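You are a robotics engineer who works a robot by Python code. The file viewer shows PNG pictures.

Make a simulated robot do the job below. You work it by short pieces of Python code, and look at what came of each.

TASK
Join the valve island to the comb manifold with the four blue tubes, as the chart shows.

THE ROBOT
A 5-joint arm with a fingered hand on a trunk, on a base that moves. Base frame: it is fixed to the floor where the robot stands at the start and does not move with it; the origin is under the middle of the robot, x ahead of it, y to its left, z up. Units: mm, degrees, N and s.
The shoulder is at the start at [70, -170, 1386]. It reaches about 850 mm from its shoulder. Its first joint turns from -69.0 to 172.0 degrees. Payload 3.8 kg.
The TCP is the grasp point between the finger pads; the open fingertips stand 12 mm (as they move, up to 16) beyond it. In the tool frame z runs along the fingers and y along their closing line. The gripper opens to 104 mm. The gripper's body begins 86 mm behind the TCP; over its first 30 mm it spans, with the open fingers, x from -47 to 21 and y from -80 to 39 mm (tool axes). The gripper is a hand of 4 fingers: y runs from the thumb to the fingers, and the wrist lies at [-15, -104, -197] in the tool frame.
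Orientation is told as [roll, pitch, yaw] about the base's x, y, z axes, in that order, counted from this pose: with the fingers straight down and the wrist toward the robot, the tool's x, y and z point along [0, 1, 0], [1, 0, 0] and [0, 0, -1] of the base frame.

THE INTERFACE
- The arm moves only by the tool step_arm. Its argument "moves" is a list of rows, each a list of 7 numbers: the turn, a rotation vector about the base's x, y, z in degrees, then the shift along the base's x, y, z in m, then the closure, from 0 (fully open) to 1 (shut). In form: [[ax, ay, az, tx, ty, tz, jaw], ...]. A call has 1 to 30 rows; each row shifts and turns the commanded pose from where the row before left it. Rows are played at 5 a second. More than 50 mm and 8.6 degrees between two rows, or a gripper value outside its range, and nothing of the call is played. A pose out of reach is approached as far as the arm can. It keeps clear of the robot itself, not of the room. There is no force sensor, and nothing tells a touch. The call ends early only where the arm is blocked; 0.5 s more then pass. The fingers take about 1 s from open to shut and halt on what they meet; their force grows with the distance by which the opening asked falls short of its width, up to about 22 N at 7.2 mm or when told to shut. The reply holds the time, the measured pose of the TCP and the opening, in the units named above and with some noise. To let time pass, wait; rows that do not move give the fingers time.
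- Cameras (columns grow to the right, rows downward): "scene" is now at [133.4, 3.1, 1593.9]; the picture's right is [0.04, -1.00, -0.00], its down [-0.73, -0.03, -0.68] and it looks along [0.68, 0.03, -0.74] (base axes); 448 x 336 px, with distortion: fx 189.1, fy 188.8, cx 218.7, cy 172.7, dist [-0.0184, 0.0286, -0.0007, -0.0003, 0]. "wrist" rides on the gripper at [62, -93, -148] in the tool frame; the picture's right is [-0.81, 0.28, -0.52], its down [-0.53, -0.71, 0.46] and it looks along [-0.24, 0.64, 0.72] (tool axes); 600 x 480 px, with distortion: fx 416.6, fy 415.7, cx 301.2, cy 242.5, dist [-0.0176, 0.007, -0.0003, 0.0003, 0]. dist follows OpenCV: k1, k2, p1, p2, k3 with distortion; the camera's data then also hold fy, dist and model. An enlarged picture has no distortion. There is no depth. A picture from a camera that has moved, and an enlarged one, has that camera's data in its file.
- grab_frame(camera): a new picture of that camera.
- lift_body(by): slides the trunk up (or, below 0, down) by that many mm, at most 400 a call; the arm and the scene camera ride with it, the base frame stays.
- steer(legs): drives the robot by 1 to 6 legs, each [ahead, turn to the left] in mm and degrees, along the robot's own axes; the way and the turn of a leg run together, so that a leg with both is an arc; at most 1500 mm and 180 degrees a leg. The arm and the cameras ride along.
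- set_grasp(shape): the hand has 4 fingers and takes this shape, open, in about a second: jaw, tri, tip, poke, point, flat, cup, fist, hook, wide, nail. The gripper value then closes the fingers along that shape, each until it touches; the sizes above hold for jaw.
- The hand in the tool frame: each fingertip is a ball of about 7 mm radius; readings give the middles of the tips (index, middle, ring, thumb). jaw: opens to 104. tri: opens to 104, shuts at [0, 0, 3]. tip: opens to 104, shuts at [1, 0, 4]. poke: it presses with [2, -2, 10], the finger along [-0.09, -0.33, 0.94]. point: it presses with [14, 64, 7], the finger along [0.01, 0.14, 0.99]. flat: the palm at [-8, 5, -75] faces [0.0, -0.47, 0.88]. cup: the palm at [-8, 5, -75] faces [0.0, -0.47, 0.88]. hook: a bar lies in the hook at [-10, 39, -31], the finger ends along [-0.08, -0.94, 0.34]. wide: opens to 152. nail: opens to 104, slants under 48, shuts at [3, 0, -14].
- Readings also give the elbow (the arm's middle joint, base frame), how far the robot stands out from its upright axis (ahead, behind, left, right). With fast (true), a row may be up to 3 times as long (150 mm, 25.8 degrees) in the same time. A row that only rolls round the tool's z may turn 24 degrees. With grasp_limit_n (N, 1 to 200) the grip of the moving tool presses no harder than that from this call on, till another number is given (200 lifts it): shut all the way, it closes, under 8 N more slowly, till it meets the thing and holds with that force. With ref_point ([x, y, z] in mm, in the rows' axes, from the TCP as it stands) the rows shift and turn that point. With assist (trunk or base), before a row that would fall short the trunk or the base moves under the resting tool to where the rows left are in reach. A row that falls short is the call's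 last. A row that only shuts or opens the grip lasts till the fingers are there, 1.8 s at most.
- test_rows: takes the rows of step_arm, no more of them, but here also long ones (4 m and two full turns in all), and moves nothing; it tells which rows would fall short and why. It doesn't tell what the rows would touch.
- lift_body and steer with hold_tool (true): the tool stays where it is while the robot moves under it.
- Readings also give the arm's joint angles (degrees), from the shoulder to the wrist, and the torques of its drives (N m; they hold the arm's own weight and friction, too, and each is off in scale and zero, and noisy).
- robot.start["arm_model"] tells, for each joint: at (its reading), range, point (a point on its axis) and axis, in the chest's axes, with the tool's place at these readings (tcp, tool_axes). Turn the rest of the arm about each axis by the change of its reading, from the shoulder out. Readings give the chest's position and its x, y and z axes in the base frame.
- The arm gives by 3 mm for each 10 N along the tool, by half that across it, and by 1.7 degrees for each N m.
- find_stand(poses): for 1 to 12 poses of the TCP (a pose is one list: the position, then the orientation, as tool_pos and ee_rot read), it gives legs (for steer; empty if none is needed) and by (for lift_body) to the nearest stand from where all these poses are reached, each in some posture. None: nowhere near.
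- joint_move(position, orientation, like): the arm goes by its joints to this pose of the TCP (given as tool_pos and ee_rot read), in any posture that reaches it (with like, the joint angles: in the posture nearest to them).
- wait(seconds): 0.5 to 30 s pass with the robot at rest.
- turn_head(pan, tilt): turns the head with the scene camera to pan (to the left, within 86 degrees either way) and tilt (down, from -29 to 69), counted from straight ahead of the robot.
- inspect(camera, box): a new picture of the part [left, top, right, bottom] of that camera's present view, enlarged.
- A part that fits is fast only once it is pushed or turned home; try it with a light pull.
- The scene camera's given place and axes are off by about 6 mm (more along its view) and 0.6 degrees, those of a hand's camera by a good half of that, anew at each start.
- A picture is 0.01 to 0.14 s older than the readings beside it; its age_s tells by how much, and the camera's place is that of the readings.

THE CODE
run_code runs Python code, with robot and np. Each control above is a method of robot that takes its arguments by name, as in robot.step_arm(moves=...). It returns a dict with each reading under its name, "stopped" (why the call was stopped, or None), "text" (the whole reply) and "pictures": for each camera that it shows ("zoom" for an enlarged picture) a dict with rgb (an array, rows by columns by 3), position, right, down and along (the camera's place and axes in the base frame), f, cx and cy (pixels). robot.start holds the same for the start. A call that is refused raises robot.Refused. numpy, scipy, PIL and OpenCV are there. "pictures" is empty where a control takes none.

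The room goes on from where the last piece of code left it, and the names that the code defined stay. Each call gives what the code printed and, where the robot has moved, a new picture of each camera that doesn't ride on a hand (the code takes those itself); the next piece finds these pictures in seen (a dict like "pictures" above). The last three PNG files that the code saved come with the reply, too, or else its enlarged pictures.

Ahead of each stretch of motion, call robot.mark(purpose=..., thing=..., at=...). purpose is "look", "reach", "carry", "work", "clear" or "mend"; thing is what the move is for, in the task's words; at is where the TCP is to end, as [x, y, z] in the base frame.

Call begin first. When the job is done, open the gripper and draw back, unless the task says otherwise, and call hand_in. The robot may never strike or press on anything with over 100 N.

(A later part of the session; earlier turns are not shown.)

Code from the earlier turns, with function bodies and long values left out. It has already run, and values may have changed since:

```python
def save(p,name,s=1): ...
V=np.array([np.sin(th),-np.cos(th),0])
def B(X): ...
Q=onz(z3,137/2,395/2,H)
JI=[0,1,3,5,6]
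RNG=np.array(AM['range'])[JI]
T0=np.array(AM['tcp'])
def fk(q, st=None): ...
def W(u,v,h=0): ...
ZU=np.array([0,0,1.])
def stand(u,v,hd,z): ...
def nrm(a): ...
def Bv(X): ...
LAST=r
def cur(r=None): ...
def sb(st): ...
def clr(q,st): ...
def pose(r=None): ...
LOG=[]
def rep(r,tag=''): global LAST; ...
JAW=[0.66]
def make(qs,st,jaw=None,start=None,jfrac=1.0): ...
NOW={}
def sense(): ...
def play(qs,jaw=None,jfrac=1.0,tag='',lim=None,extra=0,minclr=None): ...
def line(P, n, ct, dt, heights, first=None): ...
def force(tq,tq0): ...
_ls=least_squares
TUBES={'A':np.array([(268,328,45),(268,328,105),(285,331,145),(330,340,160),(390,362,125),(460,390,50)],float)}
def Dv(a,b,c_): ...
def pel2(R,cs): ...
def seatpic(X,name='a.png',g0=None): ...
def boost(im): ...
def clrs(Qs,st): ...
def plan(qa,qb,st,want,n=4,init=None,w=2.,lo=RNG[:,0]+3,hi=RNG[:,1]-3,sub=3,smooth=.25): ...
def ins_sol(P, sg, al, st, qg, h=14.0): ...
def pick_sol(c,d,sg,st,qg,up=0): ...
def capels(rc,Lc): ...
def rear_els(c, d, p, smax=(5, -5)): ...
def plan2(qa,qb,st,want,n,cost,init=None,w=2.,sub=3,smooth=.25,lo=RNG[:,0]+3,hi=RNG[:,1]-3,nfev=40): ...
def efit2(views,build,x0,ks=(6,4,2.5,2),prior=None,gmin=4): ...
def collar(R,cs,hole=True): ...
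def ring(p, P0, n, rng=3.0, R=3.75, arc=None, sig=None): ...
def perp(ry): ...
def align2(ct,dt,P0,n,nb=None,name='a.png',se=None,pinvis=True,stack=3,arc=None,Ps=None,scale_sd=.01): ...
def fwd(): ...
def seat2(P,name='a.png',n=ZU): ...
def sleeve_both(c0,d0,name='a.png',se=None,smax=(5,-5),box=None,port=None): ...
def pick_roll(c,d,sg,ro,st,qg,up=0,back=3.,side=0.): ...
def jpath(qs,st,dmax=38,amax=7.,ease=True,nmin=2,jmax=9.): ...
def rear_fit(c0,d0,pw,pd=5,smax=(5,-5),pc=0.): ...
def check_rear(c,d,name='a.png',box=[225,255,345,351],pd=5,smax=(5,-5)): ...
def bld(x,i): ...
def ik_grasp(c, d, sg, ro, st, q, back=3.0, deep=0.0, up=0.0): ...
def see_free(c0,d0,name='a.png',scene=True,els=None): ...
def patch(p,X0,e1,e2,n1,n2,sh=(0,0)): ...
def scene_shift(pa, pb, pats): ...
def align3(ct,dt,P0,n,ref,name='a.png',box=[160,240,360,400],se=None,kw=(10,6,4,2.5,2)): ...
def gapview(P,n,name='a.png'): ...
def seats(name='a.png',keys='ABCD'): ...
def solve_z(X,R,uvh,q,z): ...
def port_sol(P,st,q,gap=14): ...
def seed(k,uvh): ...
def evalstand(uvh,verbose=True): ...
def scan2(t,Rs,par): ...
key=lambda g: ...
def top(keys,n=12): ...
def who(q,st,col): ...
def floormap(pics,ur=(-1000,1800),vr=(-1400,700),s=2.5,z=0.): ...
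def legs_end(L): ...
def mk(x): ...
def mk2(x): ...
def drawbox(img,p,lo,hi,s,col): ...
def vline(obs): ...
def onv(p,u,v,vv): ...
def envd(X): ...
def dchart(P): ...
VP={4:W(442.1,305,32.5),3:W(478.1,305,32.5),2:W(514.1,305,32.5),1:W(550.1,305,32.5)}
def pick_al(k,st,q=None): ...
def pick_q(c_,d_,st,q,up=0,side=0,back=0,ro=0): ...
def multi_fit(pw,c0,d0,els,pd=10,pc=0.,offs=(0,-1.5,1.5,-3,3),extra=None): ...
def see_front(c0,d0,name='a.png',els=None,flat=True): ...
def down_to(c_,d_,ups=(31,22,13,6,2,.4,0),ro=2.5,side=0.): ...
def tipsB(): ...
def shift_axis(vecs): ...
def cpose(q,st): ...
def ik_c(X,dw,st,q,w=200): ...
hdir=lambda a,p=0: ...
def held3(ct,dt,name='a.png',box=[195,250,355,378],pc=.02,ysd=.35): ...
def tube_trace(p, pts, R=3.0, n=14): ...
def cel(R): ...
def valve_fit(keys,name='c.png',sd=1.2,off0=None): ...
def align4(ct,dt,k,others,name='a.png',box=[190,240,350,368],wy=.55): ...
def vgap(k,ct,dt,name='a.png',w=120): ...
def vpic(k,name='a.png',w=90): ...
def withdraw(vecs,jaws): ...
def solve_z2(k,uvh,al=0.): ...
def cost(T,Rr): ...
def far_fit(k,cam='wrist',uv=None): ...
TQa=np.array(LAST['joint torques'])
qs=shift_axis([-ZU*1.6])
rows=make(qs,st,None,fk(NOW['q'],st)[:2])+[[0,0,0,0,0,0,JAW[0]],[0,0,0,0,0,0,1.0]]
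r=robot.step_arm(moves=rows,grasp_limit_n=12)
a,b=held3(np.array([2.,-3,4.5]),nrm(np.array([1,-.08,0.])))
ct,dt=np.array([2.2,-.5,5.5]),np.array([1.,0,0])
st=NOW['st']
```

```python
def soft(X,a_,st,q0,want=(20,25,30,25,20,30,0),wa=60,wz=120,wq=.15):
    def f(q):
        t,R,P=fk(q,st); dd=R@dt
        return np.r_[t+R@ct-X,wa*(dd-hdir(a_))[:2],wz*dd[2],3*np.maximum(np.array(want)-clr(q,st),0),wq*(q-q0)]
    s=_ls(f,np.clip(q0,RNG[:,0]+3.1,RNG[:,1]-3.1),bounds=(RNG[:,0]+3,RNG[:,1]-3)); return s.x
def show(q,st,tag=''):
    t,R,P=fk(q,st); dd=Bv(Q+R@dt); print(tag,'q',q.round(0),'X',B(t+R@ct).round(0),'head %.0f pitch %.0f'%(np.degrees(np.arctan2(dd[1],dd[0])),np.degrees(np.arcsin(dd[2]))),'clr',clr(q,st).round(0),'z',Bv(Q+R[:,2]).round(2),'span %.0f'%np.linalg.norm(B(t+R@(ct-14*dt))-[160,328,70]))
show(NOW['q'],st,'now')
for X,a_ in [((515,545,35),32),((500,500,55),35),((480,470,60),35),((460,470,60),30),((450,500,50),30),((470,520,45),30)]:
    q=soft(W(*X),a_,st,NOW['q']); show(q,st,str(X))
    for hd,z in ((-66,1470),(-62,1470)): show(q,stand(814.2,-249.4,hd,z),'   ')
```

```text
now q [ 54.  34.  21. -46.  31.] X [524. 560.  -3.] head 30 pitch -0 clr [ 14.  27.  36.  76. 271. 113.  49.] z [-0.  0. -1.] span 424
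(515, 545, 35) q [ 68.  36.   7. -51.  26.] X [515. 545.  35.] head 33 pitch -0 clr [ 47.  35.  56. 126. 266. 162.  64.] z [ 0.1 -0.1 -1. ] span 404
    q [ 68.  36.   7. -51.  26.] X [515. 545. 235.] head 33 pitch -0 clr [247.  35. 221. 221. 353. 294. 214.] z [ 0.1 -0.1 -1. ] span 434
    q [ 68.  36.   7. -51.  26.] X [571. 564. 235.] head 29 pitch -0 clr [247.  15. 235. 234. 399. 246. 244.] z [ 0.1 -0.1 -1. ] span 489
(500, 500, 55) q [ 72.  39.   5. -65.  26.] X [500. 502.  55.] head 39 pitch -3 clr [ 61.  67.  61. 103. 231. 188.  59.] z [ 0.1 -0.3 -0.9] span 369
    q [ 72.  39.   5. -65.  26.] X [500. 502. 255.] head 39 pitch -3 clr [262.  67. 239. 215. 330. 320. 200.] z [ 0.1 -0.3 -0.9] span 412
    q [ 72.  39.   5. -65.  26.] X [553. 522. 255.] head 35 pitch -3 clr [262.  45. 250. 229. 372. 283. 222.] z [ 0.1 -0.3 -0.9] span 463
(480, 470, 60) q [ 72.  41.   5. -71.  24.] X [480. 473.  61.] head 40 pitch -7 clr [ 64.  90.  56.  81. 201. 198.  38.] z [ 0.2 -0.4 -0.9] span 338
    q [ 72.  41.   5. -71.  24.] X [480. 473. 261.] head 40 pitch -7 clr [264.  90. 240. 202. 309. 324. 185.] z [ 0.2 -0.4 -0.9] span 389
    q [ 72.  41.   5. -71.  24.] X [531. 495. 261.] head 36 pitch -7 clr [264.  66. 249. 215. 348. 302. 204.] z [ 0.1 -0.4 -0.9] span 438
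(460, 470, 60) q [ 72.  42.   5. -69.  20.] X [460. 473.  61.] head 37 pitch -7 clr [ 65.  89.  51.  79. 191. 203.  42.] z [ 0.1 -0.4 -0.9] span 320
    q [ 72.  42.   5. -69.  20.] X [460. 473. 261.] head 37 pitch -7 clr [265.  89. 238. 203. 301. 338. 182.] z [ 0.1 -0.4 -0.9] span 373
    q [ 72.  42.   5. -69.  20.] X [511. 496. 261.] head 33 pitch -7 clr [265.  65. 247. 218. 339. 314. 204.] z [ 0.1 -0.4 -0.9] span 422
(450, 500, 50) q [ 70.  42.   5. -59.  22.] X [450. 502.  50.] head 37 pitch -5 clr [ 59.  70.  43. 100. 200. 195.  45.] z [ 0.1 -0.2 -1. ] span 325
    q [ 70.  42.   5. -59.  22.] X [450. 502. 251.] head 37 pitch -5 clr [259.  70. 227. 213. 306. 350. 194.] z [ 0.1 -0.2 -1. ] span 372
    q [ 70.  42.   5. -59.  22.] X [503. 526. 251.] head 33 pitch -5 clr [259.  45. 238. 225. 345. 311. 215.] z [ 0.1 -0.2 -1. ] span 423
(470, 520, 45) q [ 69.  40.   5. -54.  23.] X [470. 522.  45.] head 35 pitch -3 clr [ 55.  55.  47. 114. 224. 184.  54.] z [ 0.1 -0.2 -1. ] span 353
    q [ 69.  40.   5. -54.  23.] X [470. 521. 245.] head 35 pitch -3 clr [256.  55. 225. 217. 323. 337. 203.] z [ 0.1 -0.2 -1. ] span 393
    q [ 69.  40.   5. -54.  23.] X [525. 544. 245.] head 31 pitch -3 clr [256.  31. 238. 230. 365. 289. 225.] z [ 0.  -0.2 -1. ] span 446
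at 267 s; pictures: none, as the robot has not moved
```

```python
k=3
def route(st,q0,k,way):
    K=[]; q=np.array(q0,float)
    for X,a_ in way:
        q,e=ik_c(W(*X),hdir(a_),st,q); K.append(q)
        if e>.1: print('ik err',X,e)
    return K
Pk=B(VP[3]); print(Pk)
for hd,z in ((-66,1400),(-66,1420),(-66,1440),(-64,1420),(-62,1420),(-62,1450),(-60,1470)):
    s2=stand(814.2,-249.4,hd,z); print(hd,z)
    way=[((Pk[0],Pk[1]-10-14,Pk[2]),90),((Pk[0],Pk[1]-38.5,Pk[2]),90),((Pk[0]+3,266,75),90),((Pk[0]+8,280,120),88),((Pk[0]+12,320,138),80)]
    for q in route(s2,[-3,37,85,-98,110],3,way): show(q,s2,'   ')
```

```text
[476.2 304.5  35.4]
-66 1400
ik err (np.float64(484.23448596468705), 280, 120) 4.247529884889764
    q [  -0.   38.   86. -101.  109.] X [476. 281.  35.] head 90 pitch 0 clr [ 52. 268.  14.  26. 150. 128.   4.] z [-0.1 -0.  -1. ] span 324
    q [  -3.   38.   89. -102.  110.] X [476. 266.  35.] head 90 pitch 0 clr [ 53. 283.  19.  40. 154. 125.   6.] z [-0.1 -0.  -1. ] span 327
    q [  -3.   41.   95. -109.  110.] X [479. 266.  75.] head 90 pitch 0 clr [ 93. 283.  29.  45. 169. 142.  29.] z [-0.1 -0.  -1. ] span 328
    q [  -1.   43.  100. -114.  106.] X [483. 281. 118.] head 87 pitch 1 clr [136. 274.  30.  52. 190. 165.  46.] z [-0.1  0.  -1. ] span 331
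    q [   4.   44.   97. -110.   97.] X [488. 320. 138.] head 80 pitch 0 clr [156. 249.  41.  59. 203. 185.  55.] z [-0.1  0.  -1. ] span 334
-66 1420
    q [  0.  37.  82. -97. 109.] X [476. 281.  35.] head 90 pitch 0 clr [ 52. 268.  15.  26. 149. 133.   3.] z [-0. -0. -1.] span 324
    q [ -3.  37.  85. -98. 111.] X [476. 266.  35.] head 90 pitch 0 clr [ 52. 283.  20.  40. 153. 130.   6.] z [-0.1 -0.  -1. ] span 327
    q [  -3.   39.   92. -106.  110.] X [479. 266.  75.] head 90 pitch 0 clr [ 93. 283.  29.  45. 169. 147.  28.] z [-0.1 -0.  -1. ] span 328
    q [  -1.   42.   97. -112.  107.] X [484. 280. 120.] head 88 pitch 0 clr [138. 273.  28.  54. 192. 171.  49.] z [-0.1  0.  -1. ] span 333
    q [   4.   43.   95. -107.   98.] X [488. 320. 138.] head 80 pitch 0 clr [156. 248.  45.  58. 202. 189.  54.] z [-0.1  0.  -1. ] span 334
-66 1440
    q [  1.  36.  78. -93. 109.] X [476. 281.  35.] head 90 pitch 0 clr [ 51. 268.  16.  26. 148. 138.   2.] z [-0. -0. -1.] span 324
    q [ -2.  36.  81. -94. 110.] X [476. 266.  35.] head 90 pitch 0 clr [ 51. 283.  17.  40. 151. 136.   5.] z [-0. -0. -1.] span 327
    q [  -3.   38.   89. -102.  110.] X [479. 266.  75.] head 90 pitch 0 clr [ 92. 283.  28.  45. 168. 152.  28.] z [-0.1 -0.  -1. ] span 328
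    q [  -1.   41.   94. -108.  107.] X [484. 280. 120.] head 88 pitch 0 clr [138. 273.  28.  54. 192. 176.  48.] z [-0.1  0.  -1. ] span 333
    q [   4.   42.   92. -104.   98.] X [488. 320. 138.] head 80 pitch 0 clr [155. 248.  49.  58. 202. 193.  54.] z [-0.1  0.  -1. ] span 334
-64 1420
    q [ -2.  38.  82. -98. 111.] X [476. 281.  35.] head 90 pitch 0 clr [ 53. 268.  18.  25. 151. 125.   4.] z [-0.1 -0.  -1. ] span 324
    q [ -5.  38.  85. -99. 113.] X [476. 266.  35.] head 90 pitch 0 clr [ 53. 283.  23.  39. 154. 122.   7.] z [-0.1 -0.  -1. ] span 327
    q [  -5.   41.   92. -106.  113.] X [479. 266.  75.] head 90 pitch 0 clr [ 94. 283.  33.  45. 170. 138.  29.] z [-0.1 -0.  -1. ] span 328
    q [  -3.   43.   98. -113.  109.] X [484. 280. 120.] head 88 pitch 0 clr [139. 273.  28.  55. 193. 161.  50.] z [-0.2  0.  -1. ] span 333
    q [   1.   45.   95. -108.  101.] X [488. 320. 138.] head 80 pitch 0 clr [157. 250.  47.  59. 204. 180.  56.] z [-0.1  0.  -1. ] span 334
-62 1420
    q [ -4.  39.  82. -98. 114.] X [476. 281.  35.] head 90 pitch 0 clr [ 54. 268.  21.  25. 153. 116.   6.] z [-0.1 -0.  -1. ] span 324
    q [ -7.  39.  85. -99. 115.] X [476. 266.  35.] head 90 pitch 0 clr [ 54. 283.  25.  39. 156. 114.   7.] z [-0.1 -0.  -1. ] span 327
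    q [  -7.   42.   92. -107.  115.] X [479. 266.  75.] head 90 pitch 0 clr [ 95. 283.  35.  45. 171. 129.  30.] z [-0.2 -0.  -1. ] span 328
    q [  -6.   45.   98. -113.  112.] X [484. 280. 120.] head 88 pitch 0 clr [139. 273.  29.  56. 195. 152.  51.] z [-0.2  0.  -1. ] span 333
    q [  -2.   46.   96. -108.  104.] X [488. 320. 138.] head 80 pitch 0 clr [157. 251.  49.  60. 205. 170.  57.] z [-0.2  0.  -1. ] span 334
-62 1450
    q [ -3.  37.  76. -92. 114.] X [476. 281.  35.] head 90 pitch 0 clr [ 53. 268.  22.  25. 151. 125.   4.] z [-0.1 -0.  -1. ] span 324
    q [ -6.  37.  80. -93. 115.] X [476. 266.  35.] head 90 pitch 0 clr [ 53. 283.  25.  39. 154. 123.   7.] z [-0.1 -0.  -1. ] span 327
    q [  -7.   40.   87. -101.  115.] X [479. 266.  75.] head 90 pitch 0 clr [ 94. 283.  37.  45. 170. 138.  29.] z [-0.1 -0.  -1. ] span 328
    q [  -6.   43.   93. -108.  112.] X [484. 280. 120.] head 88 pitch 0 clr [140. 273.  29.  55. 194. 160.  50.] z [-0.2  0.  -1. ] span 333
    q [  -2.   44.   92. -103.  104.] X [488. 320. 138.] head 80 pitch 0 clr [157. 250.  55.  60. 204. 178.  56.] z [-0.2  0.  -1. ] span 334
-60 1470
    q [ -4.  37.  72. -88. 116.] X [476. 281.  35.] head 90 pitch 0 clr [ 53. 268.  26.  25. 151. 123.   5.] z [-0.1 -0.  -1. ] span 324
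    q [ -7.  37.  75. -90. 117.] X [476. 266.  35.] head 90 pitch 0 clr [ 53. 283.  26.  39. 155. 121.   7.] z [-0.1 -0.  -1. ] span 327
    q [ -8.  40.  84. -98. 118.] X [479. 266.  75.] head 90 pitch 0 clr [ 94. 283.  40.  45. 170. 135.  29.] z [-0.1 -0.  -1. ] span 328
    q [  -8.   43.   90. -105.  115.] X [484. 280. 120.] head 88 pitch 0 clr [139. 273.  29.  55. 194. 157.  50.] z [-0.2  0.  -1. ] span 333
    q [  -4.   44.   89. -100.  107.] X [488. 320. 138.] head 80 pitch 0 clr [158. 250.  55.  60. 204. 175.  56.] z [-0.2  0.  -1. ] span 334
at 267 s; pictures: none, as the robot has not moved
```

```python
st=NOW['st']
robot.mark(purpose='carry',thing="blue tube from comb port D to valve port 3",at=(VP[3]-V*38.5).tolist())
q0=shift_axis([ZU*.9,ZU*2.0,ZU*5])
K=[q0[-1]]
for X,a_ in [((516,552,26),31),((488,522,50),32),((445,478,62),30)]:
    K.append(soft(W(*X),a_,st,K[-1])); show(K[-1],st)
qs=q0+list(jpath(K,st,dmax=22,amax=5))
s2=stand(814.2,-249.4,-60,1470); show(K[-1],s2,'after')
play(qs,lim=16,minclr=[10,18,30,25,20,30,0])
print(LAST['fingertips'])
a,b=held3(np.array([2.,-.8,5.5]),np.array([1.,0,0]))
```

```text
Traceback (most recent call last):
  File "code225", line 5, in soft
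    s=_ls(f,np.clip(q0,RNG[:,0]+3.1,RNG[:,1]-3.1),bounds=(RNG[:,0]+3,RNG[:,1]-3)); return s.x
  File "code225", line 3, in f
    t,R,P=fk(q,st); dd=R@dt
          ~~^^^^^^
  File "code6", line 17, in fk
    Ri=rod(JA[i],np.radians(q[i]-q0[i])); t=t+R@(JP[i]-Ri@JP[i]); R=R@Ri
  File "code6", line 9, in rod
    K=np.array([[0,-a[2],a[1]],[a[2],0,-a[0]],[-a[1],a[0],0]]); return np.eye(3)+np.sin(t)*K+(1-np.cos(t))*K@K
                                                                                 ~~~~~~~~~^~
ValueError: operands could not be broadcast together with shapes (5,) (3,3)
at 267 s; pictures: none, as the robot has not moved
```

```python
q0=np.array(robot.start['arm_model']['at'])[JI]
print(q0, fk(NOW['q'],NOW['st'])[0]-NOW['t'])
for L_ in LOG[-8:]:
    q_,s_=cur(L_); print((fk(q_,s_)[0]-pose(L_)[0]).round(1))
print(fk(q0)[0],T0)
```

```text
[-53.  120.9 109.5 -19.5 120.9] [-0.3  0.4  0.2]
[-1.1 -2.   0.3]
[-0.7 -1.   0.7]
[-0.1 -0.7  0.9]
[ 1.  -0.7 -0.4]
[ 1.1 -0.6  0.8]
[-0.5  0.8  0.7]
[-1.6 -0.2 -1.4]
[-0.9  1.1 -0.3]
[ 471.  -388.4 -357.6] [ 471.  -388.4 -357.6]
at 267 s; pictures: none, as the robot has not moved
```

```python
st=NOW['st']
robot.mark(purpose='carry',thing="blue tube from comb port D to valve port 3",at=(VP[3]-V*38.5).tolist())
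qa=shift_axis([ZU*.9,ZU*2.0,ZU*5])
K=[qa[-1]]
for X,a_ in [((516,552,26),31),((488,522,50),32),((445,478,62),30)]:
    K.append(soft(W(*X),a_,st,K[-1])); show(K[-1],st)
qs=qa+list(jpath(K,st,dmax=22,amax=5))
s2=stand(814.2,-249.4,-60,1470); show(K[-1],s2,'after')
play(qs,lim=16,minclr=[10,18,30,25,20,30,0])
print(LAST['fingertips'])
a,b=held3(np.array([2.,-.8,5.5]),np.array([1.,0,0]))
```

```text
q [ 64.  36.  11. -49.  27.] X [516. 552.  26.] head 32 pitch -1 clr [ 39.  31.  48. 118. 271. 147.  62.] z [ 0.  -0.1 -1. ] span 409
 q [ 70.  39.   5. -57.  24.] X [488. 523.  50.] head 36 pitch -2 clr [ 60.  52.  56. 117. 237. 184.  61.] z [ 0.1 -0.2 -1. ] span 368
 q [ 71.  43.   5. -66.  20.] X [446. 481.  63.] head 37 pitch -7 clr [ 69.  85.  48.  86. 187. 206.  42.] z [ 0.1 -0.3 -0.9] span 310
after q [ 71.  43.   5. -66.  20.] X [523. 515. 263.] head 31 pitch -7 clr [269.  48. 251. 233. 358. 303. 220.] z [ 0.1 -0.3 -0.9] span 440
rows 12 clear [ 14.4  26.7  34.5  76.6 187.3 111.8  41.9]
 t=270.1 stop None tcpB [442.8 483.4  68.4] open 5.5 q [ 71.5  43.5   5.7 -66.6  19.7] st [ 813.9 -247.4  -66.  1266.3] fk-err [ 0.1 -0.8  1. ] 0.16
   off target (B) [-0.2  2.2  0. ]
[[8.5, 8.3, 5.2], [-7.9, 8.7, 3.5], [-24.7, -5.8, -65.7], [0.1, -14.5, 3.1]]
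sleeve in tool [-0.2  0.5  7.7] with tips [ 1.2 -1.6  4.2] [0.999, -0.02, 0.026] score 0.86 delta 0.7 tips [[8.5, 8.3, 5.2], [-7.9, 8.7, 3.5], [0.1, -14.5, 3.1]] mid y -3.0 opening 5.5
at 270 s; pictures: scene, a.png
```

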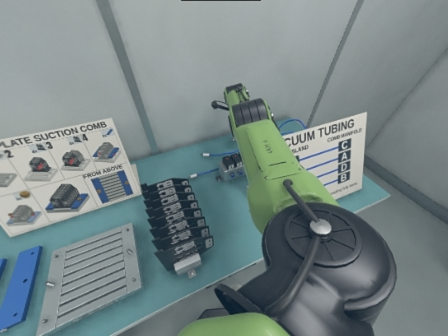

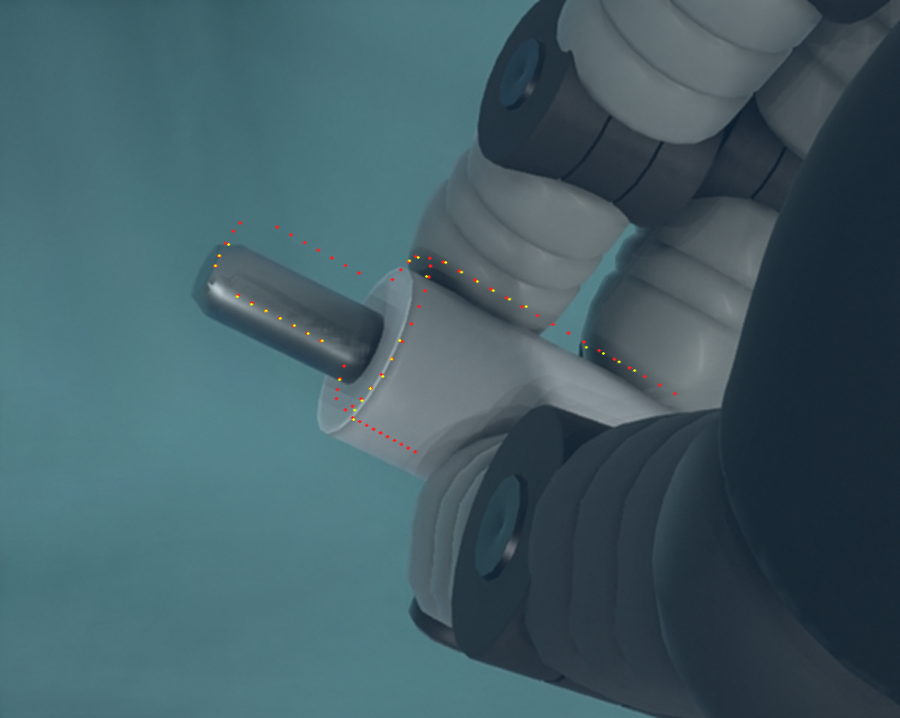

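```python
a,b=held3(np.array([1.6,-2.6,5.]),nrm(np.array([1.,-.08,0])),name='b.png')
ct,dt=a,b
r=robot.lift_body(by=1470-NOW['st'][3]); rep(r)
r=robot.steer(legs=[[0,6.0]]); rep(r); sense()
a,b=held3(ct,dt)
save(NOW['w']['rgb'],'c.png',1.5)
```

```text
sleeve in tool [ 0.9 -1.2  7.5] with tips [ 1.7 -2.3  5.7] [0.995, -0.099, -0.023] score 0.30 delta 2.2 tips [[8.5, 8.3, 5.2], [-7.9, 8.7, 3.5], [0.1, -14.5, 3.1]] mid y -3.0 opening 5.5
 t=272.7 stop None tcpB [441.3 482.5 271.4] open 5.5 q [ 71.5  43.5   5.2 -66.   19.7] st [ 815.4 -248.8  -66.  1471.4] fk-err [1.9 1.2 0.8] 0.12
 t=274.1 stop None tcpB [519.3 517.8 271.4] open 5.5 q [ 71.5  43.6   5.4 -66.3  19.7] st [ 813.4 -248.9  -60.  1470.4] fk-err [-1.2  0.8  1. ] 0.14
sleeve in tool [ 1.1 -1.3  7.4] with tips [ 1.8 -2.3  5.6] [0.996, -0.087, -0.02] score 0.37 delta 2.1 tips [[8.5, 8.3, 5.2], [-7.9, 8.7, 3.5], [0.1, -14.5, 3.1]] mid y -3.0 opening 5.5
at 275 s; pictures: scene, b.png, a.png, c.png
```

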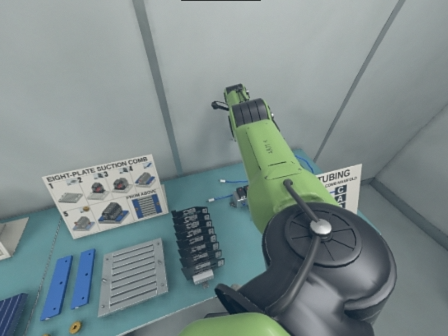

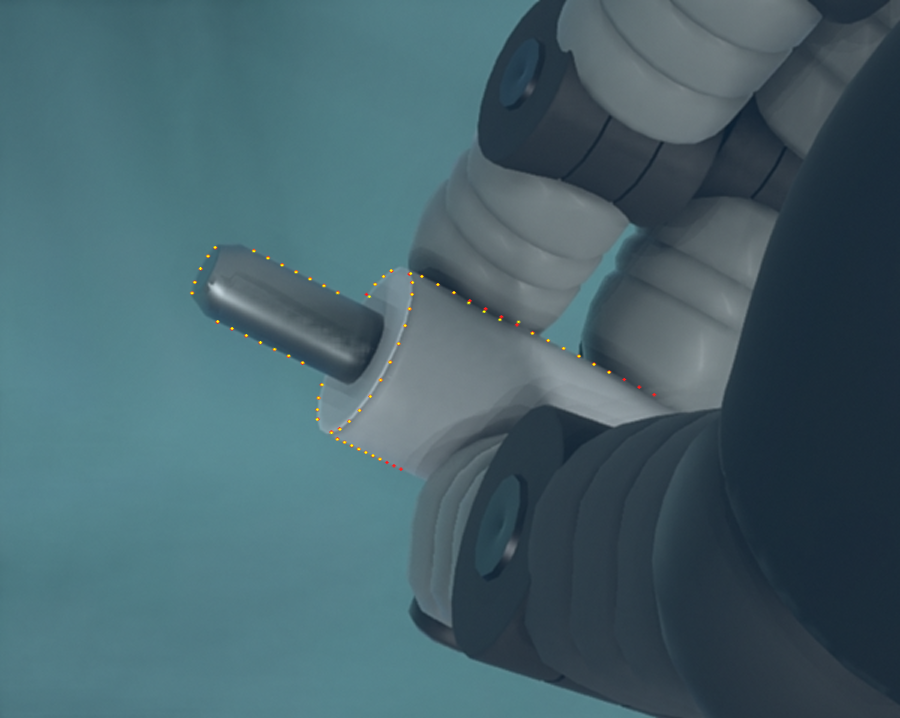

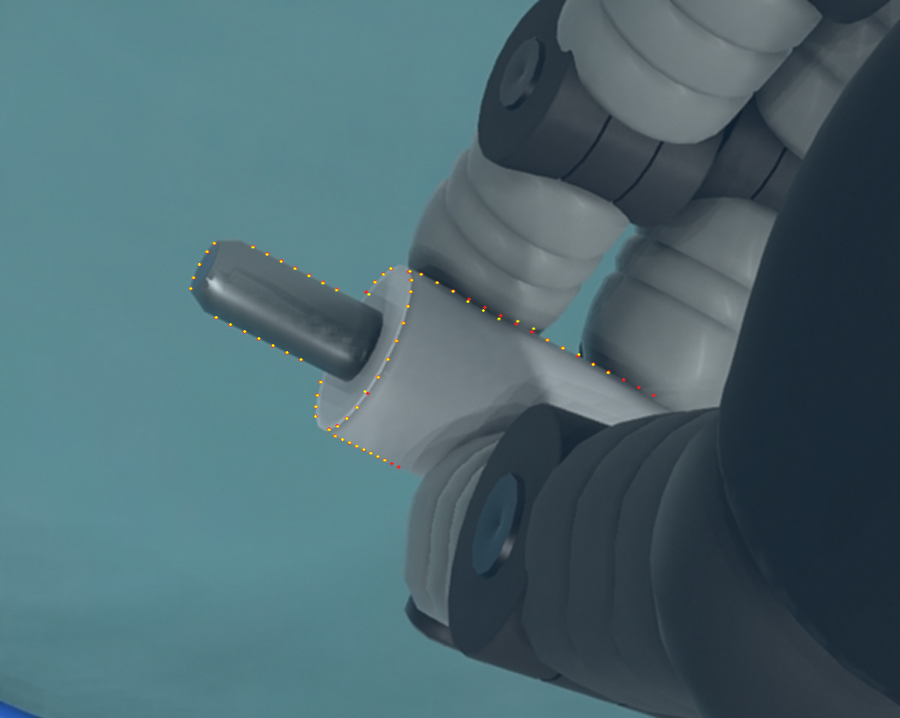

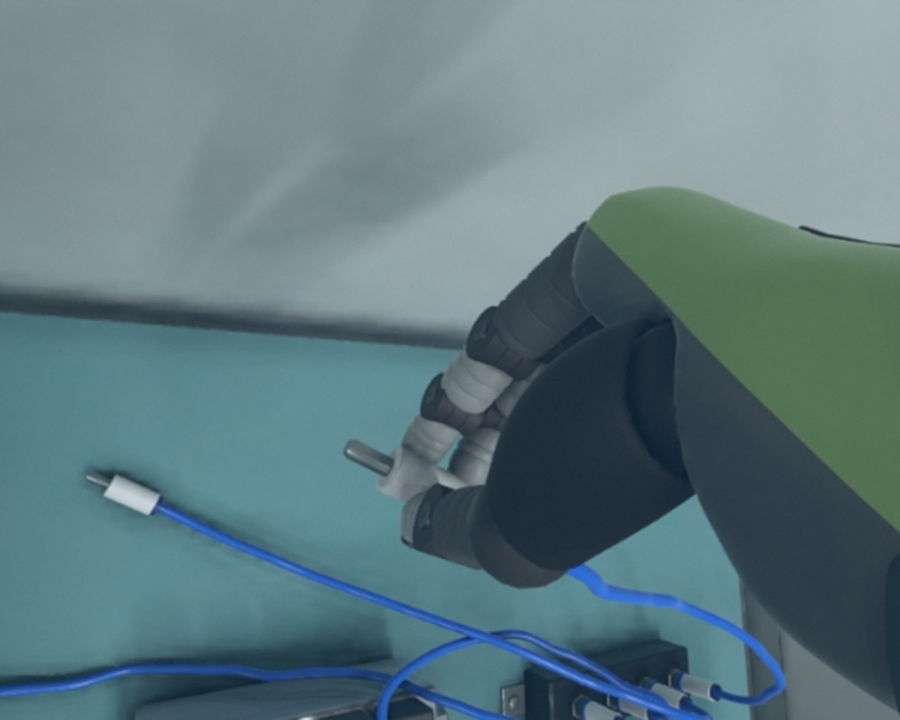

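```python
ct,dt=np.array([1.8,-2.3,5.6]),nrm(np.array([.996,-.09,-.02]))
st=NOW['st']; Pk=B(VP[3]); show(NOW['q'],st,'now')
K=[NOW['q']]
for X,a_ in [((510,440,205),47),((497,365,155),68)]:
    K.append(soft(W(*X),a_,st,K[-1],wq=.05))
K+=route(st,[-4,44,89,-100,107],3,[((488,312,135),83),((483,278,114),89),((478.5,266,75),90),((Pk[0],Pk[1]-38.5,Pk[2]+8),90),((Pk[0],Pk[1]-38.5,Pk[2]),90)])
for q in K: show(q,st)
qs=jpath(K,st,dmax=26,amax=6)
print(len(qs))
for q in qs: show(q,st,'   ')
```

```text
now q [ 71.  43.   6. -66.  20.] X [523. 514. 267.] head 27 pitch -4 clr [272.  47. 251. 236. 360. 306. 223.] z [ 0.1 -0.3 -0.9] span 441
 q [ 71.  43.   6. -66.  20.] X [523. 514. 267.] head 27 pitch -4 clr [272.  47. 251. 236. 360. 306. 223.] z [ 0.1 -0.3 -0.9] span 441
 q [ 63.  44.   5. -75.  43.] X [510. 447. 205.] head 50 pitch -10 clr [206.  90. 213. 137. 271. 265. 125.] z [ 0.2 -0.4 -0.9] span 383
 q [ 55.  43.   5. -82.  65.] X [494. 382. 150.] head 74 pitch -19 clr [153. 112. 161.  58. 206. 233.  52.] z [ 0.3 -0.4 -0.9] span 343
 q [  -1.   43.   86. -105.  111.] X [488. 312. 135.] head 83 pitch 0 clr [155. 239.  52.  58. 203. 171.  54.] z [-0.2  0.  -1. ] span 334
 q [  -5.   41.   86. -107.  118.] X [483. 278. 114.] head 89 pitch 0 clr [134. 261.  33.  54. 189. 153.  48.] z [-0.2 -0.  -1. ] span 332
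 q [  -5.   39.   80. -101.  120.] X [478. 266.  75.] head 90 pitch 0 clr [ 95. 271.  38.  47. 169. 134.  30.] z [-0.2 -0.  -1. ] span 327
 q [ -4.  37.  74. -94. 119.] X [476. 266.  43.] head 90 pitch 0 clr [ 62. 271.  29.  37. 156. 122.  10.] z [-0.1 -0.  -1. ] span 326
 q [ -4.  36.  72. -93. 119.] X [476. 266.  35.] head 90 pitch 0 clr [ 54. 271.  26.  35. 154. 119.   5.] z [-0.1 -0.  -1. ] span 327
27
    q [ 71.  43.   5. -67.  22.] X [522. 508. 261.] head 29 pitch -4 clr [266.  53. 248. 226. 351. 304. 213.] z [ 0.1 -0.3 -0.9] span 435
    q [ 69.  44.   5. -69.  26.] X [520. 496. 249.] head 33 pitch -5 clr [253.  65. 242. 207. 334. 302. 194.] z [ 0.1 -0.4 -0.9] span 424
    q [ 67.  44.   5. -71.  31.] X [518. 480. 234.] head 38 pitch -6 clr [237.  81. 234. 184. 313. 289. 171.] z [ 0.1 -0.4 -0.9] span 410
    q [ 66.  44.   5. -73.  36.] X [514. 465. 221.] head 44 pitch -8 clr [222.  87. 226. 162. 293. 277. 149.] z [ 0.2 -0.4 -0.9] span 398
    q [ 64.  44.   5. -75.  42.] X [511. 450. 207.] head 49 pitch -10 clr [209.  89. 215. 141. 274. 267. 129.] z [ 0.2 -0.4 -0.9] span 385
    q [ 62.  43.   5. -77.  47.] X [507. 435. 195.] head 55 pitch -12 clr [196.  92. 205. 121. 257. 258. 110.] z [ 0.2 -0.4 -0.9] span 375
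    q [ 60.  43.   5. -78.  53.] X [505. 422. 182.] head 60 pitch -14 clr [184.  95. 195. 102. 242. 249.  93.] z [ 0.3 -0.4 -0.9] span 367
    q [ 58.  43.   5. -80.  58.] X [502. 407. 170.] head 66 pitch -16 clr [171. 100. 184.  84. 228. 240.  76.] z [ 0.3 -0.4 -0.9] span 359
    q [ 56.  43.   5. -82.  63.] X [497. 389. 156.] head 72 pitch -18 clr [158. 108. 168.  65. 213. 234.  58.] z [ 0.3 -0.4 -0.9] span 348
    q [ 53.  43.   5. -83.  68.] X [487. 369. 143.] head 77 pitch -21 clr [146. 118. 150.  48. 195. 233.  43.] z [ 0.3 -0.4 -0.9] span 335
    q [ 49.  43.   9. -86.  73.] X [473. 354. 131.] head 82 pitch -22 clr [136. 128. 135.  38. 176. 240.  32.] z [ 0.2 -0.4 -0.9] span 318
    q [ 43.  43.  16. -88.  78.] X [457. 354. 126.] head 86 pitch -21 clr [134. 130. 118.  36. 162. 250.  19.] z [ 0.2 -0.4 -0.9] span 302
    q [ 38.  43.  25. -90.  82.] X [449. 363. 127.] head 87 pitch -18 clr [138. 129. 105.  40. 159. 252.  16.] z [ 0.1 -0.3 -0.9] span 296
    q [ 33.  43.  34. -92.  85.] X [448. 374. 132.] head 87 pitch -15 clr [144. 128.  95.  47. 165. 246.  24.] z [ 0.1 -0.3 -1. ] span 296
    q [ 28.  43.  43. -93.  88.] X [453. 383. 138.] head 85 pitch -12 clr [152. 131.  87.  56. 176. 240.  33.] z [-0.  -0.2 -1. ] span 303
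    q [ 23.  43.  52. -95.  90.] X [462. 389. 144.] head 83 pitch -8 clr [159. 138.  81.  65. 188. 231.  45.] z [-0.  -0.2 -1. ] span 313
    q [ 19.  43.  61. -97.  93.] X [474. 390. 150.] head 81 pitch -5 clr [166. 150.  77.  71. 201. 221.  58.] z [-0.1 -0.1 -1. ] span 326
    q [ 14.  43.  70. -98.  96.] X [488. 383. 154.] head 79 pitch -3 clr [171. 169.  75.  74. 213. 211.  69.] z [-0.1 -0.1 -1. ] span 338
    q [   8.   43.   79. -101.  101.] X [499. 364. 153.] head 78 pitch -0 clr [171. 195.  71.  74. 220. 194.  68.] z [-0.1 -0.  -1. ] span 347
    q [   3.   43.   84. -103.  106.] X [500. 340. 146.] head 79 pitch 0 clr [165. 219.  67.  67. 217. 182.  63.] z [-0.1  0.  -1. ] span 345
    q [  -1.   43.   85. -105.  110.] X [491. 317. 137.] head 82 pitch 0 clr [157. 236.  56.  59. 206. 173.  56.] z [-0.2  0.  -1. ] span 337
    q [  -3.   42.   86. -106.  114.] X [483. 296. 126.] head 86 pitch -0 clr [146. 250.  41.  54. 194. 164.  49.] z [-0.2 -0.  -1. ] span 330
    q [  -5.   41.   86. -107.  118.] X [484. 276. 111.] head 89 pitch 0 clr [130. 263.  33.  53. 188. 150.  47.] z [-0.2 -0.  -1. ] span 333
    q [  -5.   39.   82. -103.  119.] X [480. 269.  86.] head 90 pitch 0 clr [106. 269.  39.  47. 174. 139.  35.] z [-0.2 -0.  -1. ] span 329
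    q [ -5.  38.  78. -98. 120.] X [477. 265.  61.] head 90 pitch -0 clr [ 80. 272.  34.  46. 162. 128.  22.] z [-0.1 -0.  -1. ] span 326
    q [ -4.  37.  74. -94. 119.] X [476. 266.  43.] head 90 pitch -0 clr [ 62. 271.  29.  37. 156. 122.  10.] z [-0.1 -0.  -1. ] span 326
    q [ -4.  36.  72. -93. 119.] X [476. 266.  35.] head 90 pitch 0 clr [ 54. 271.  26.  35. 154. 119.   5.] z [-0.1 -0.  -1. ] span 327
at 275 s; pictures: none, as the robot has not moved
```

```python
K2=K[3:]
Kp=plan2(NOW['q'],K2[0],st,[30,35,35,50,30,30,30],4,lambda T,Rr:np.r_[np.diff(T,axis=0).ravel()*.15,np.diff(T,2,axis=0).ravel()*.2])
qs=jpath(list(Kp)+K2[1:],st,dmax=26,amax=6)
print(len(qs))
for q in qs: show(q,st,'   ')
```

```text
19
    q [ 70.  43.   8. -69.  22.] X [522. 509. 263.] head 29 pitch -5 clr [267.  52. 243. 229. 353. 303. 216.] z [ 0.1 -0.3 -0.9] span 436
    q [ 66.  43.  12. -73.  27.] X [520. 499. 254.] head 33 pitch -7 clr [258.  62. 228. 214. 340. 299. 201.] z [ 0.1 -0.4 -0.9] span 427
    q [ 61.  43.  18. -78.  33.] X [517. 486. 244.] head 38 pitch -9 clr [248.  76. 208. 196. 323. 293. 184.] z [ 0.1 -0.4 -0.9] span 416
    q [ 56.  43.  24. -83.  40.] X [514. 472. 233.] head 44 pitch -12 clr [237.  82. 187. 179. 307. 284. 166.] z [ 0.1 -0.4 -0.9] span 405
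    q [ 50.  42.  30. -88.  46.] X [511. 457. 222.] head 49 pitch -14 clr [227.  87. 167. 161. 291. 273. 150.] z [ 0.1 -0.4 -0.9] span 394
    q [ 45.  42.  37. -92.  53.] X [508. 442. 211.] head 55 pitch -16 clr [217.  94. 147. 144. 276. 261. 133.] z [ 0.1 -0.4 -0.9] span 384
    q [ 39.  42.  44. -96.  60.] X [504. 426. 200.] head 61 pitch -17 clr [208. 104. 128. 127. 262. 250. 119.] z [ 0.  -0.4 -0.9] span 374
    q [ 33.  42.  51. -99.  68.] X [501. 409. 189.] head 66 pitch -17 clr [199. 118. 113. 112. 248. 240. 104.] z [ 0.  -0.3 -0.9] span 364
    q [  26.   42.   58. -102.   76.] X [498. 392. 177.] head 71 pitch -15 clr [190. 135.  98.  97. 236. 228.  91.] z [-0.  -0.3 -1. ] span 356
    q [  19.   42.   65. -104.   84.] X [495. 372. 166.] head 76 pitch -13 clr [181. 156.  85.  84. 226. 216.  79.] z [-0.1 -0.2 -1. ] span 348
    q [  13.   42.   72. -105.   93.] X [493. 354. 155.] head 79 pitch -9 clr [172. 181.  75.  75. 217. 205.  68.] z [-0.1 -0.2 -1. ] span 342
    q [   6.   43.   81. -105.  101.] X [496. 338. 149.] head 80 pitch -4 clr [167. 209.  68.  70. 216. 187.  65.] z [-0.1 -0.1 -1. ] span 343
    q [  -0.   43.   85. -105.  109.] X [491. 317. 138.] head 82 pitch -0 clr [158. 235.  57.  60. 206. 174.  57.] z [-0.2 -0.  -1. ] span 337
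    q [  -3.   42.   86. -106.  115.] X [483. 296. 126.] head 86 pitch 0 clr [145. 250.  41.  53. 194. 163.  48.] z [-0.2 -0.  -1. ] span 330
    q [  -5.   41.   86. -107.  118.] X [484. 276. 111.] head 89 pitch 0 clr [130. 263.  33.  53. 188. 150.  47.] z [-0.2 -0.  -1. ] span 333
    q [  -5.   39.   82. -103.  119.] X [480. 269.  86.] head 90 pitch 0 clr [106. 269.  39.  47. 174. 139.  35.] z [-0.2 -0.  -1. ] span 329
    q [ -5.  38.  78. -98. 120.] X [477. 265.  61.] head 90 pitch -0 clr [ 80. 272.  34.  46. 162. 128.  22.] z [-0.1 -0.  -1. ] span 326
    q [ -4.  37.  74. -94. 119.] X [476. 266.  43.] head 90 pitch -0 clr [ 62. 271.  29.  37. 156. 122.  10.] z [-0.1 -0.  -1. ] span 326
    q [ -4.  36.  72. -93. 119.] X [476. 266.  35.] head 90 pitch 0 clr [ 54. 271.  26.  35. 154. 119.   5.] z [-0.1 -0.  -1. ] span 327
at 275 s; pictures: none, as the robot has not moved
```

```python
qs=jpath(list(Kp)+K2[1:3],st,dmax=26,amax=6)
play(qs,lim=16,minclr=[10,18,22,25,20,30,0])
print(LAST['fingertips'])
a,b=held3(ct,dt)
save(NOW['w']['rgb'],'b.png',1.5)
off=valve_fit([3,2,1],sd=8)
```

```text
rows 18 clear [ 94.6  51.8  34.7  47.3 168.5 134.2  29.8]
 t=278.8 stop None tcpB [479.3 263.5  80.1] open 5.5 q [  -5.4   38.7   80.4 -101.2  119.4] st [ 813.9 -248.3  -60.  1470.2] fk-err [-1.4 -0.6  0.1] 0.16
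   off target (B) [ 1.  -0.6 -0.5]
[[8.5, 8.3, 5.2], [-7.2, 9.1, 3.8], [-25.3, -3.3, -66.2], [0.1, -14.5, 3.1]]
sleeve in tool [ 1.4 -1.6  7.1] with tips [ 1.9 -2.4  5.8] [0.997, -0.073, -0.006] score 0.39 delta 2.3 tips [[8.5, 8.3, 5.2], [-7.2, 9.1, 3.8], [0.1, -14.5, 3.1]] mid y -2.9 opening 5.5
valve off [-0.48, -0.04, 0.49] R 7.99 slopes [0.0037, -0.0032] [0.66, 0.38, 0.22]
at 279 s; pictures: scene, a.png, b.png, c.png
```

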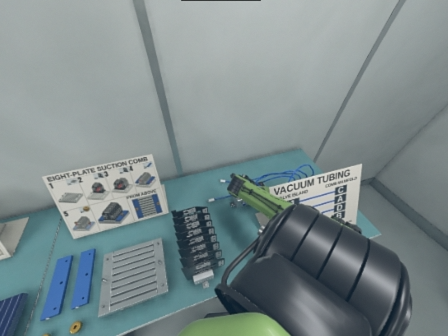

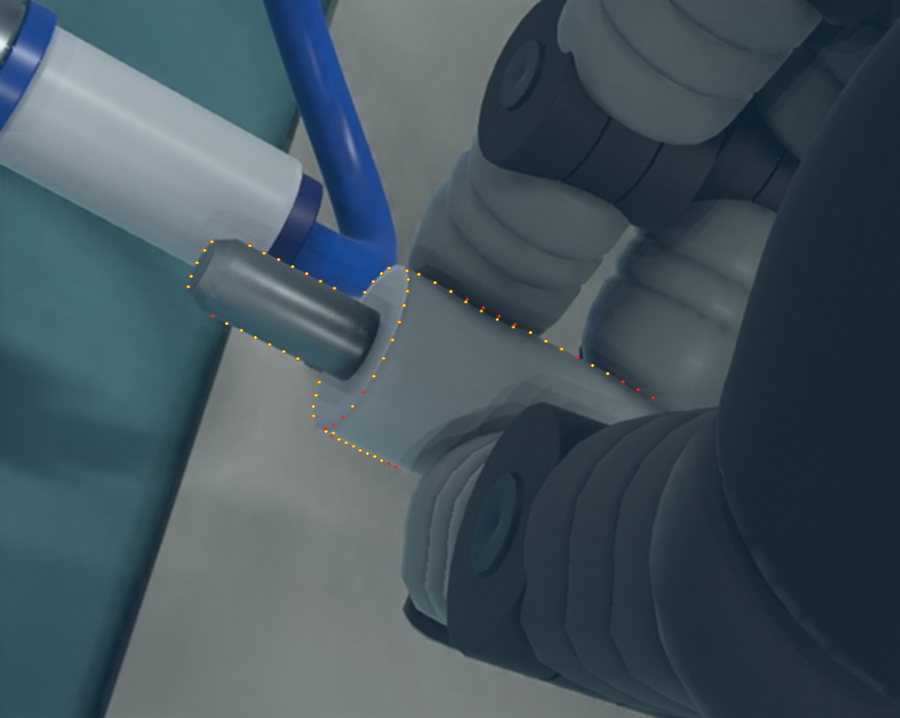

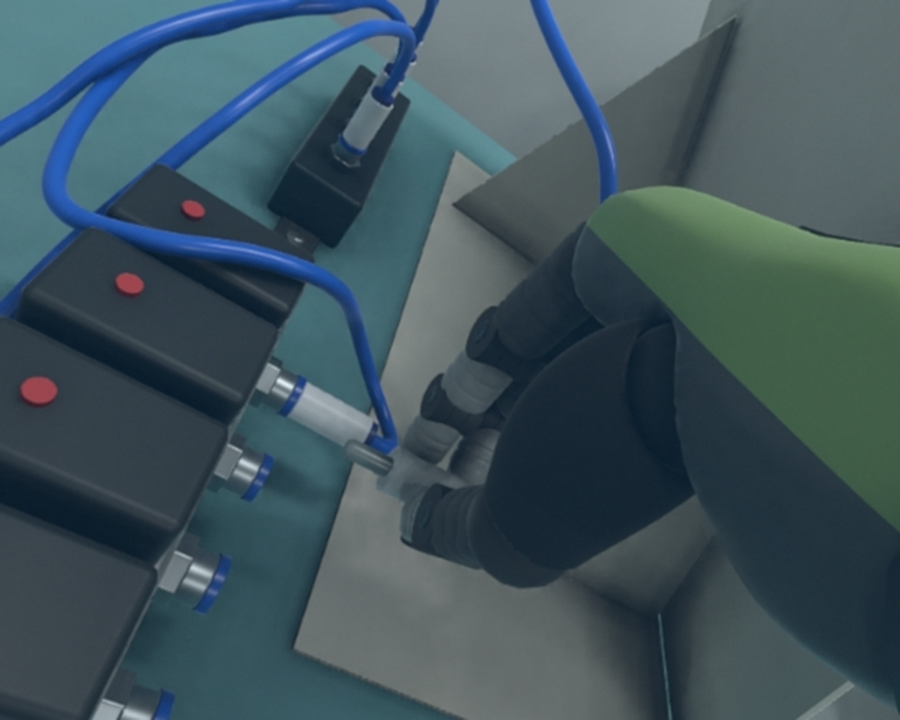

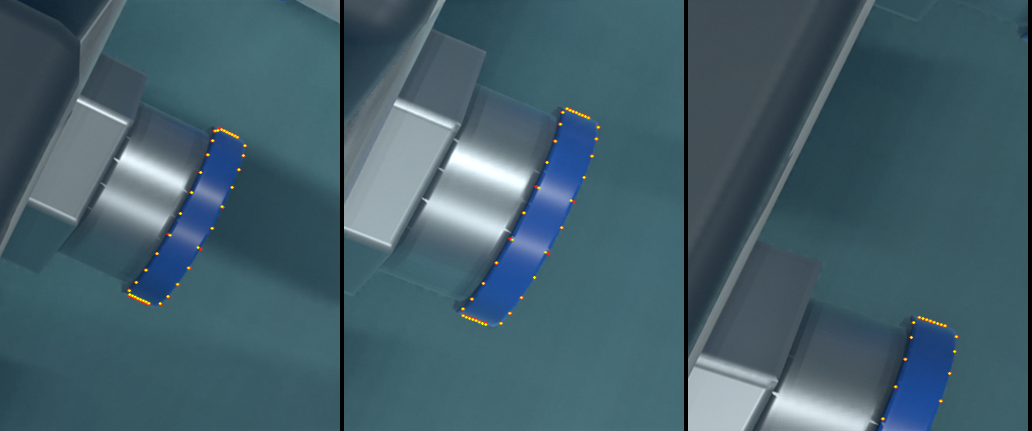

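```python
ct,dt=a,b; st=NOW['st']
Pt=VP[3]+off*.7
K=[NOW['q']]
for X in (Pt-V*38.5+ZU*10,Pt-V*38.5):
    q,e=ik_c(X,V,st,K[-1]); K.append(q)
qs=jpath(K,st,dmax=16,amax=4)
play(qs,lim=16,minclr=[10,18,22,25,20,30,0])
print(LAST['fingertips'])
A_=align4(ct,dt,3,[2,1])
save(NOW['w']['rgb'],'b.png',1.5)
```

```text
rows 5 clear [ 54.1 271.2  25.5  36.6 153.7 119.9   5.3]
 t=280.8 stop None tcpB [472.8 265.4  42.3] open 5.5 q [ -4.9  36.9  73.2 -91.6 119.9] st [ 813.6 -248.4  -60.  1470.2] fk-err [-0.7  0.   0.1] 0.16
   off target (B) [-1.1  1.1  0.1]
[[8.5, 8.3, 5.2], [-7.2, 9.1, 3.8], [-25.3, -3.3, -66.2], [0.1, -14.5, 3.1]]
valve off [-1.3, -0.3, 0.08] R 7.98 slopes [0.004, -0.0034] [0.67, 0.5, 0.23]
held [ 1.3 -1.5  7.2] -> [ 1.7 -2.1  6.3] [0.998, -0.061, 0.021] score 0.51 mid y -2.9
=> tip-port [-1.03, -9.44, -0.67] along ray 1.14 across -0.45 axis [-0.017, 1.0, -0.017] ray [-0.58, -0.0, -0.82]
at 281 s; pictures: scene, c.png, a.png, b.png
```

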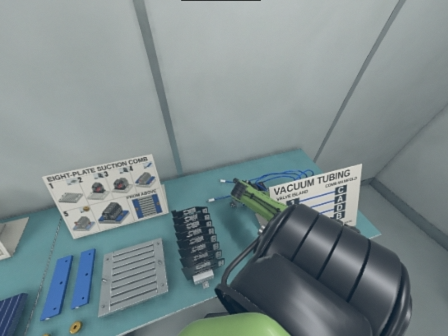

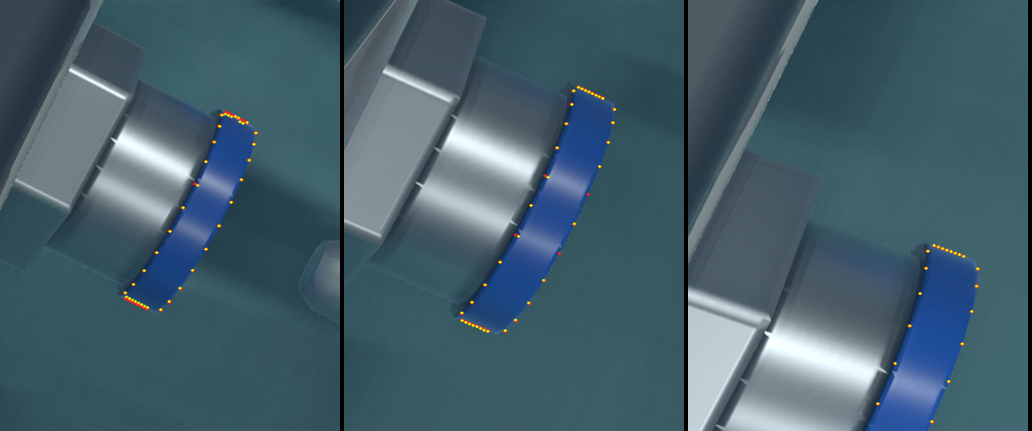

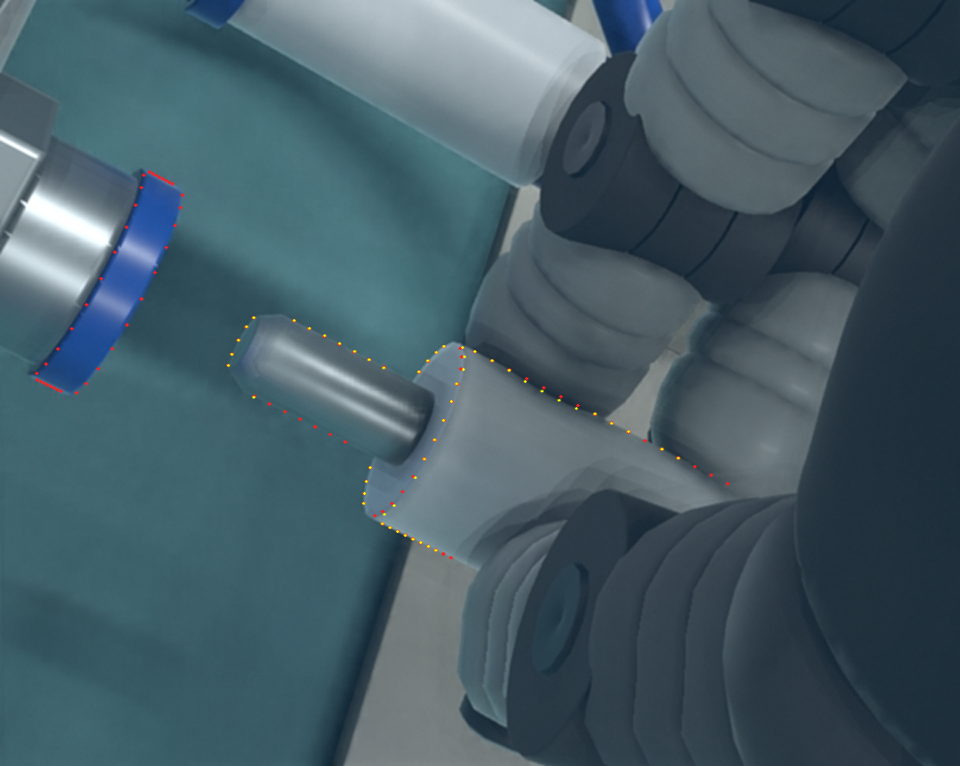

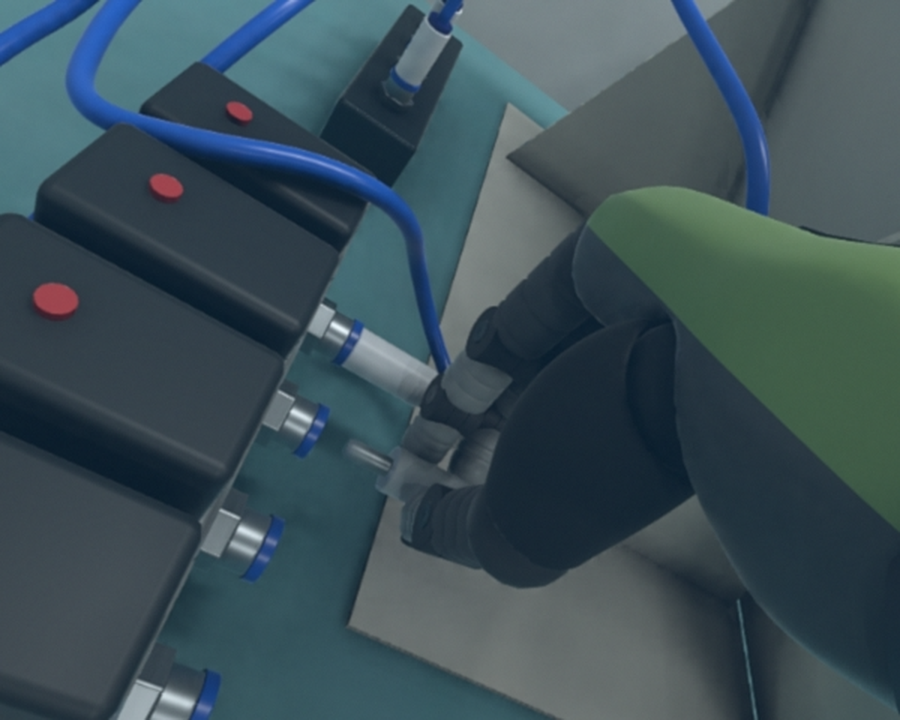

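```python
ct,dt=A_['ct'],A_['dt']
robot.mark(purpose='work',thing="push D's tube coupling into valve port 3",at=(VP[3]-V*14).tolist())
play(line(A_['Pj'],-V,ct,dt,[8,5.5,3.2,2.2],first=2),lim=16,minclr=[10,18,18,15,20,30,-5])
TQ0=np.array(LAST['joint torques'])
A_=align4(ct,dt,3,[2,1],box=[205,250,335,354])
```

```text
rows 4 clear [ 53.9 272.1  25.6  30.9 151.1 121.3   4. ]
 t=282.5 stop None tcpB [474.2 271.8  41.1] open 5.6 q [ -4.6  37.   72.9 -90.3 119.4] st [ 813.7 -248.3  -60.  1470.2] fk-err [-0.8  0.2  1. ] 0.05
   off target (B) [ 0.4 -1.  -0.4]
valve off [-0.85, -0.39, -0.25] R 7.97 slopes [0.0044, 0.0014] [0.39, 0.45, 0.11]
held [ 1.5 -1.6  7.2] -> [ 1.9 -2.2  6.1] [0.997, -0.082, 0.005] score 0.43 mid y -3.1
=> tip-port [0.65, -3.12, 0.45] along ray -0.74 across 0.27 axis [0.024, 1.0, 0.007] ray [-0.57, 0.0, -0.82]
at 283 s; pictures: scene, c.png, a.png
```

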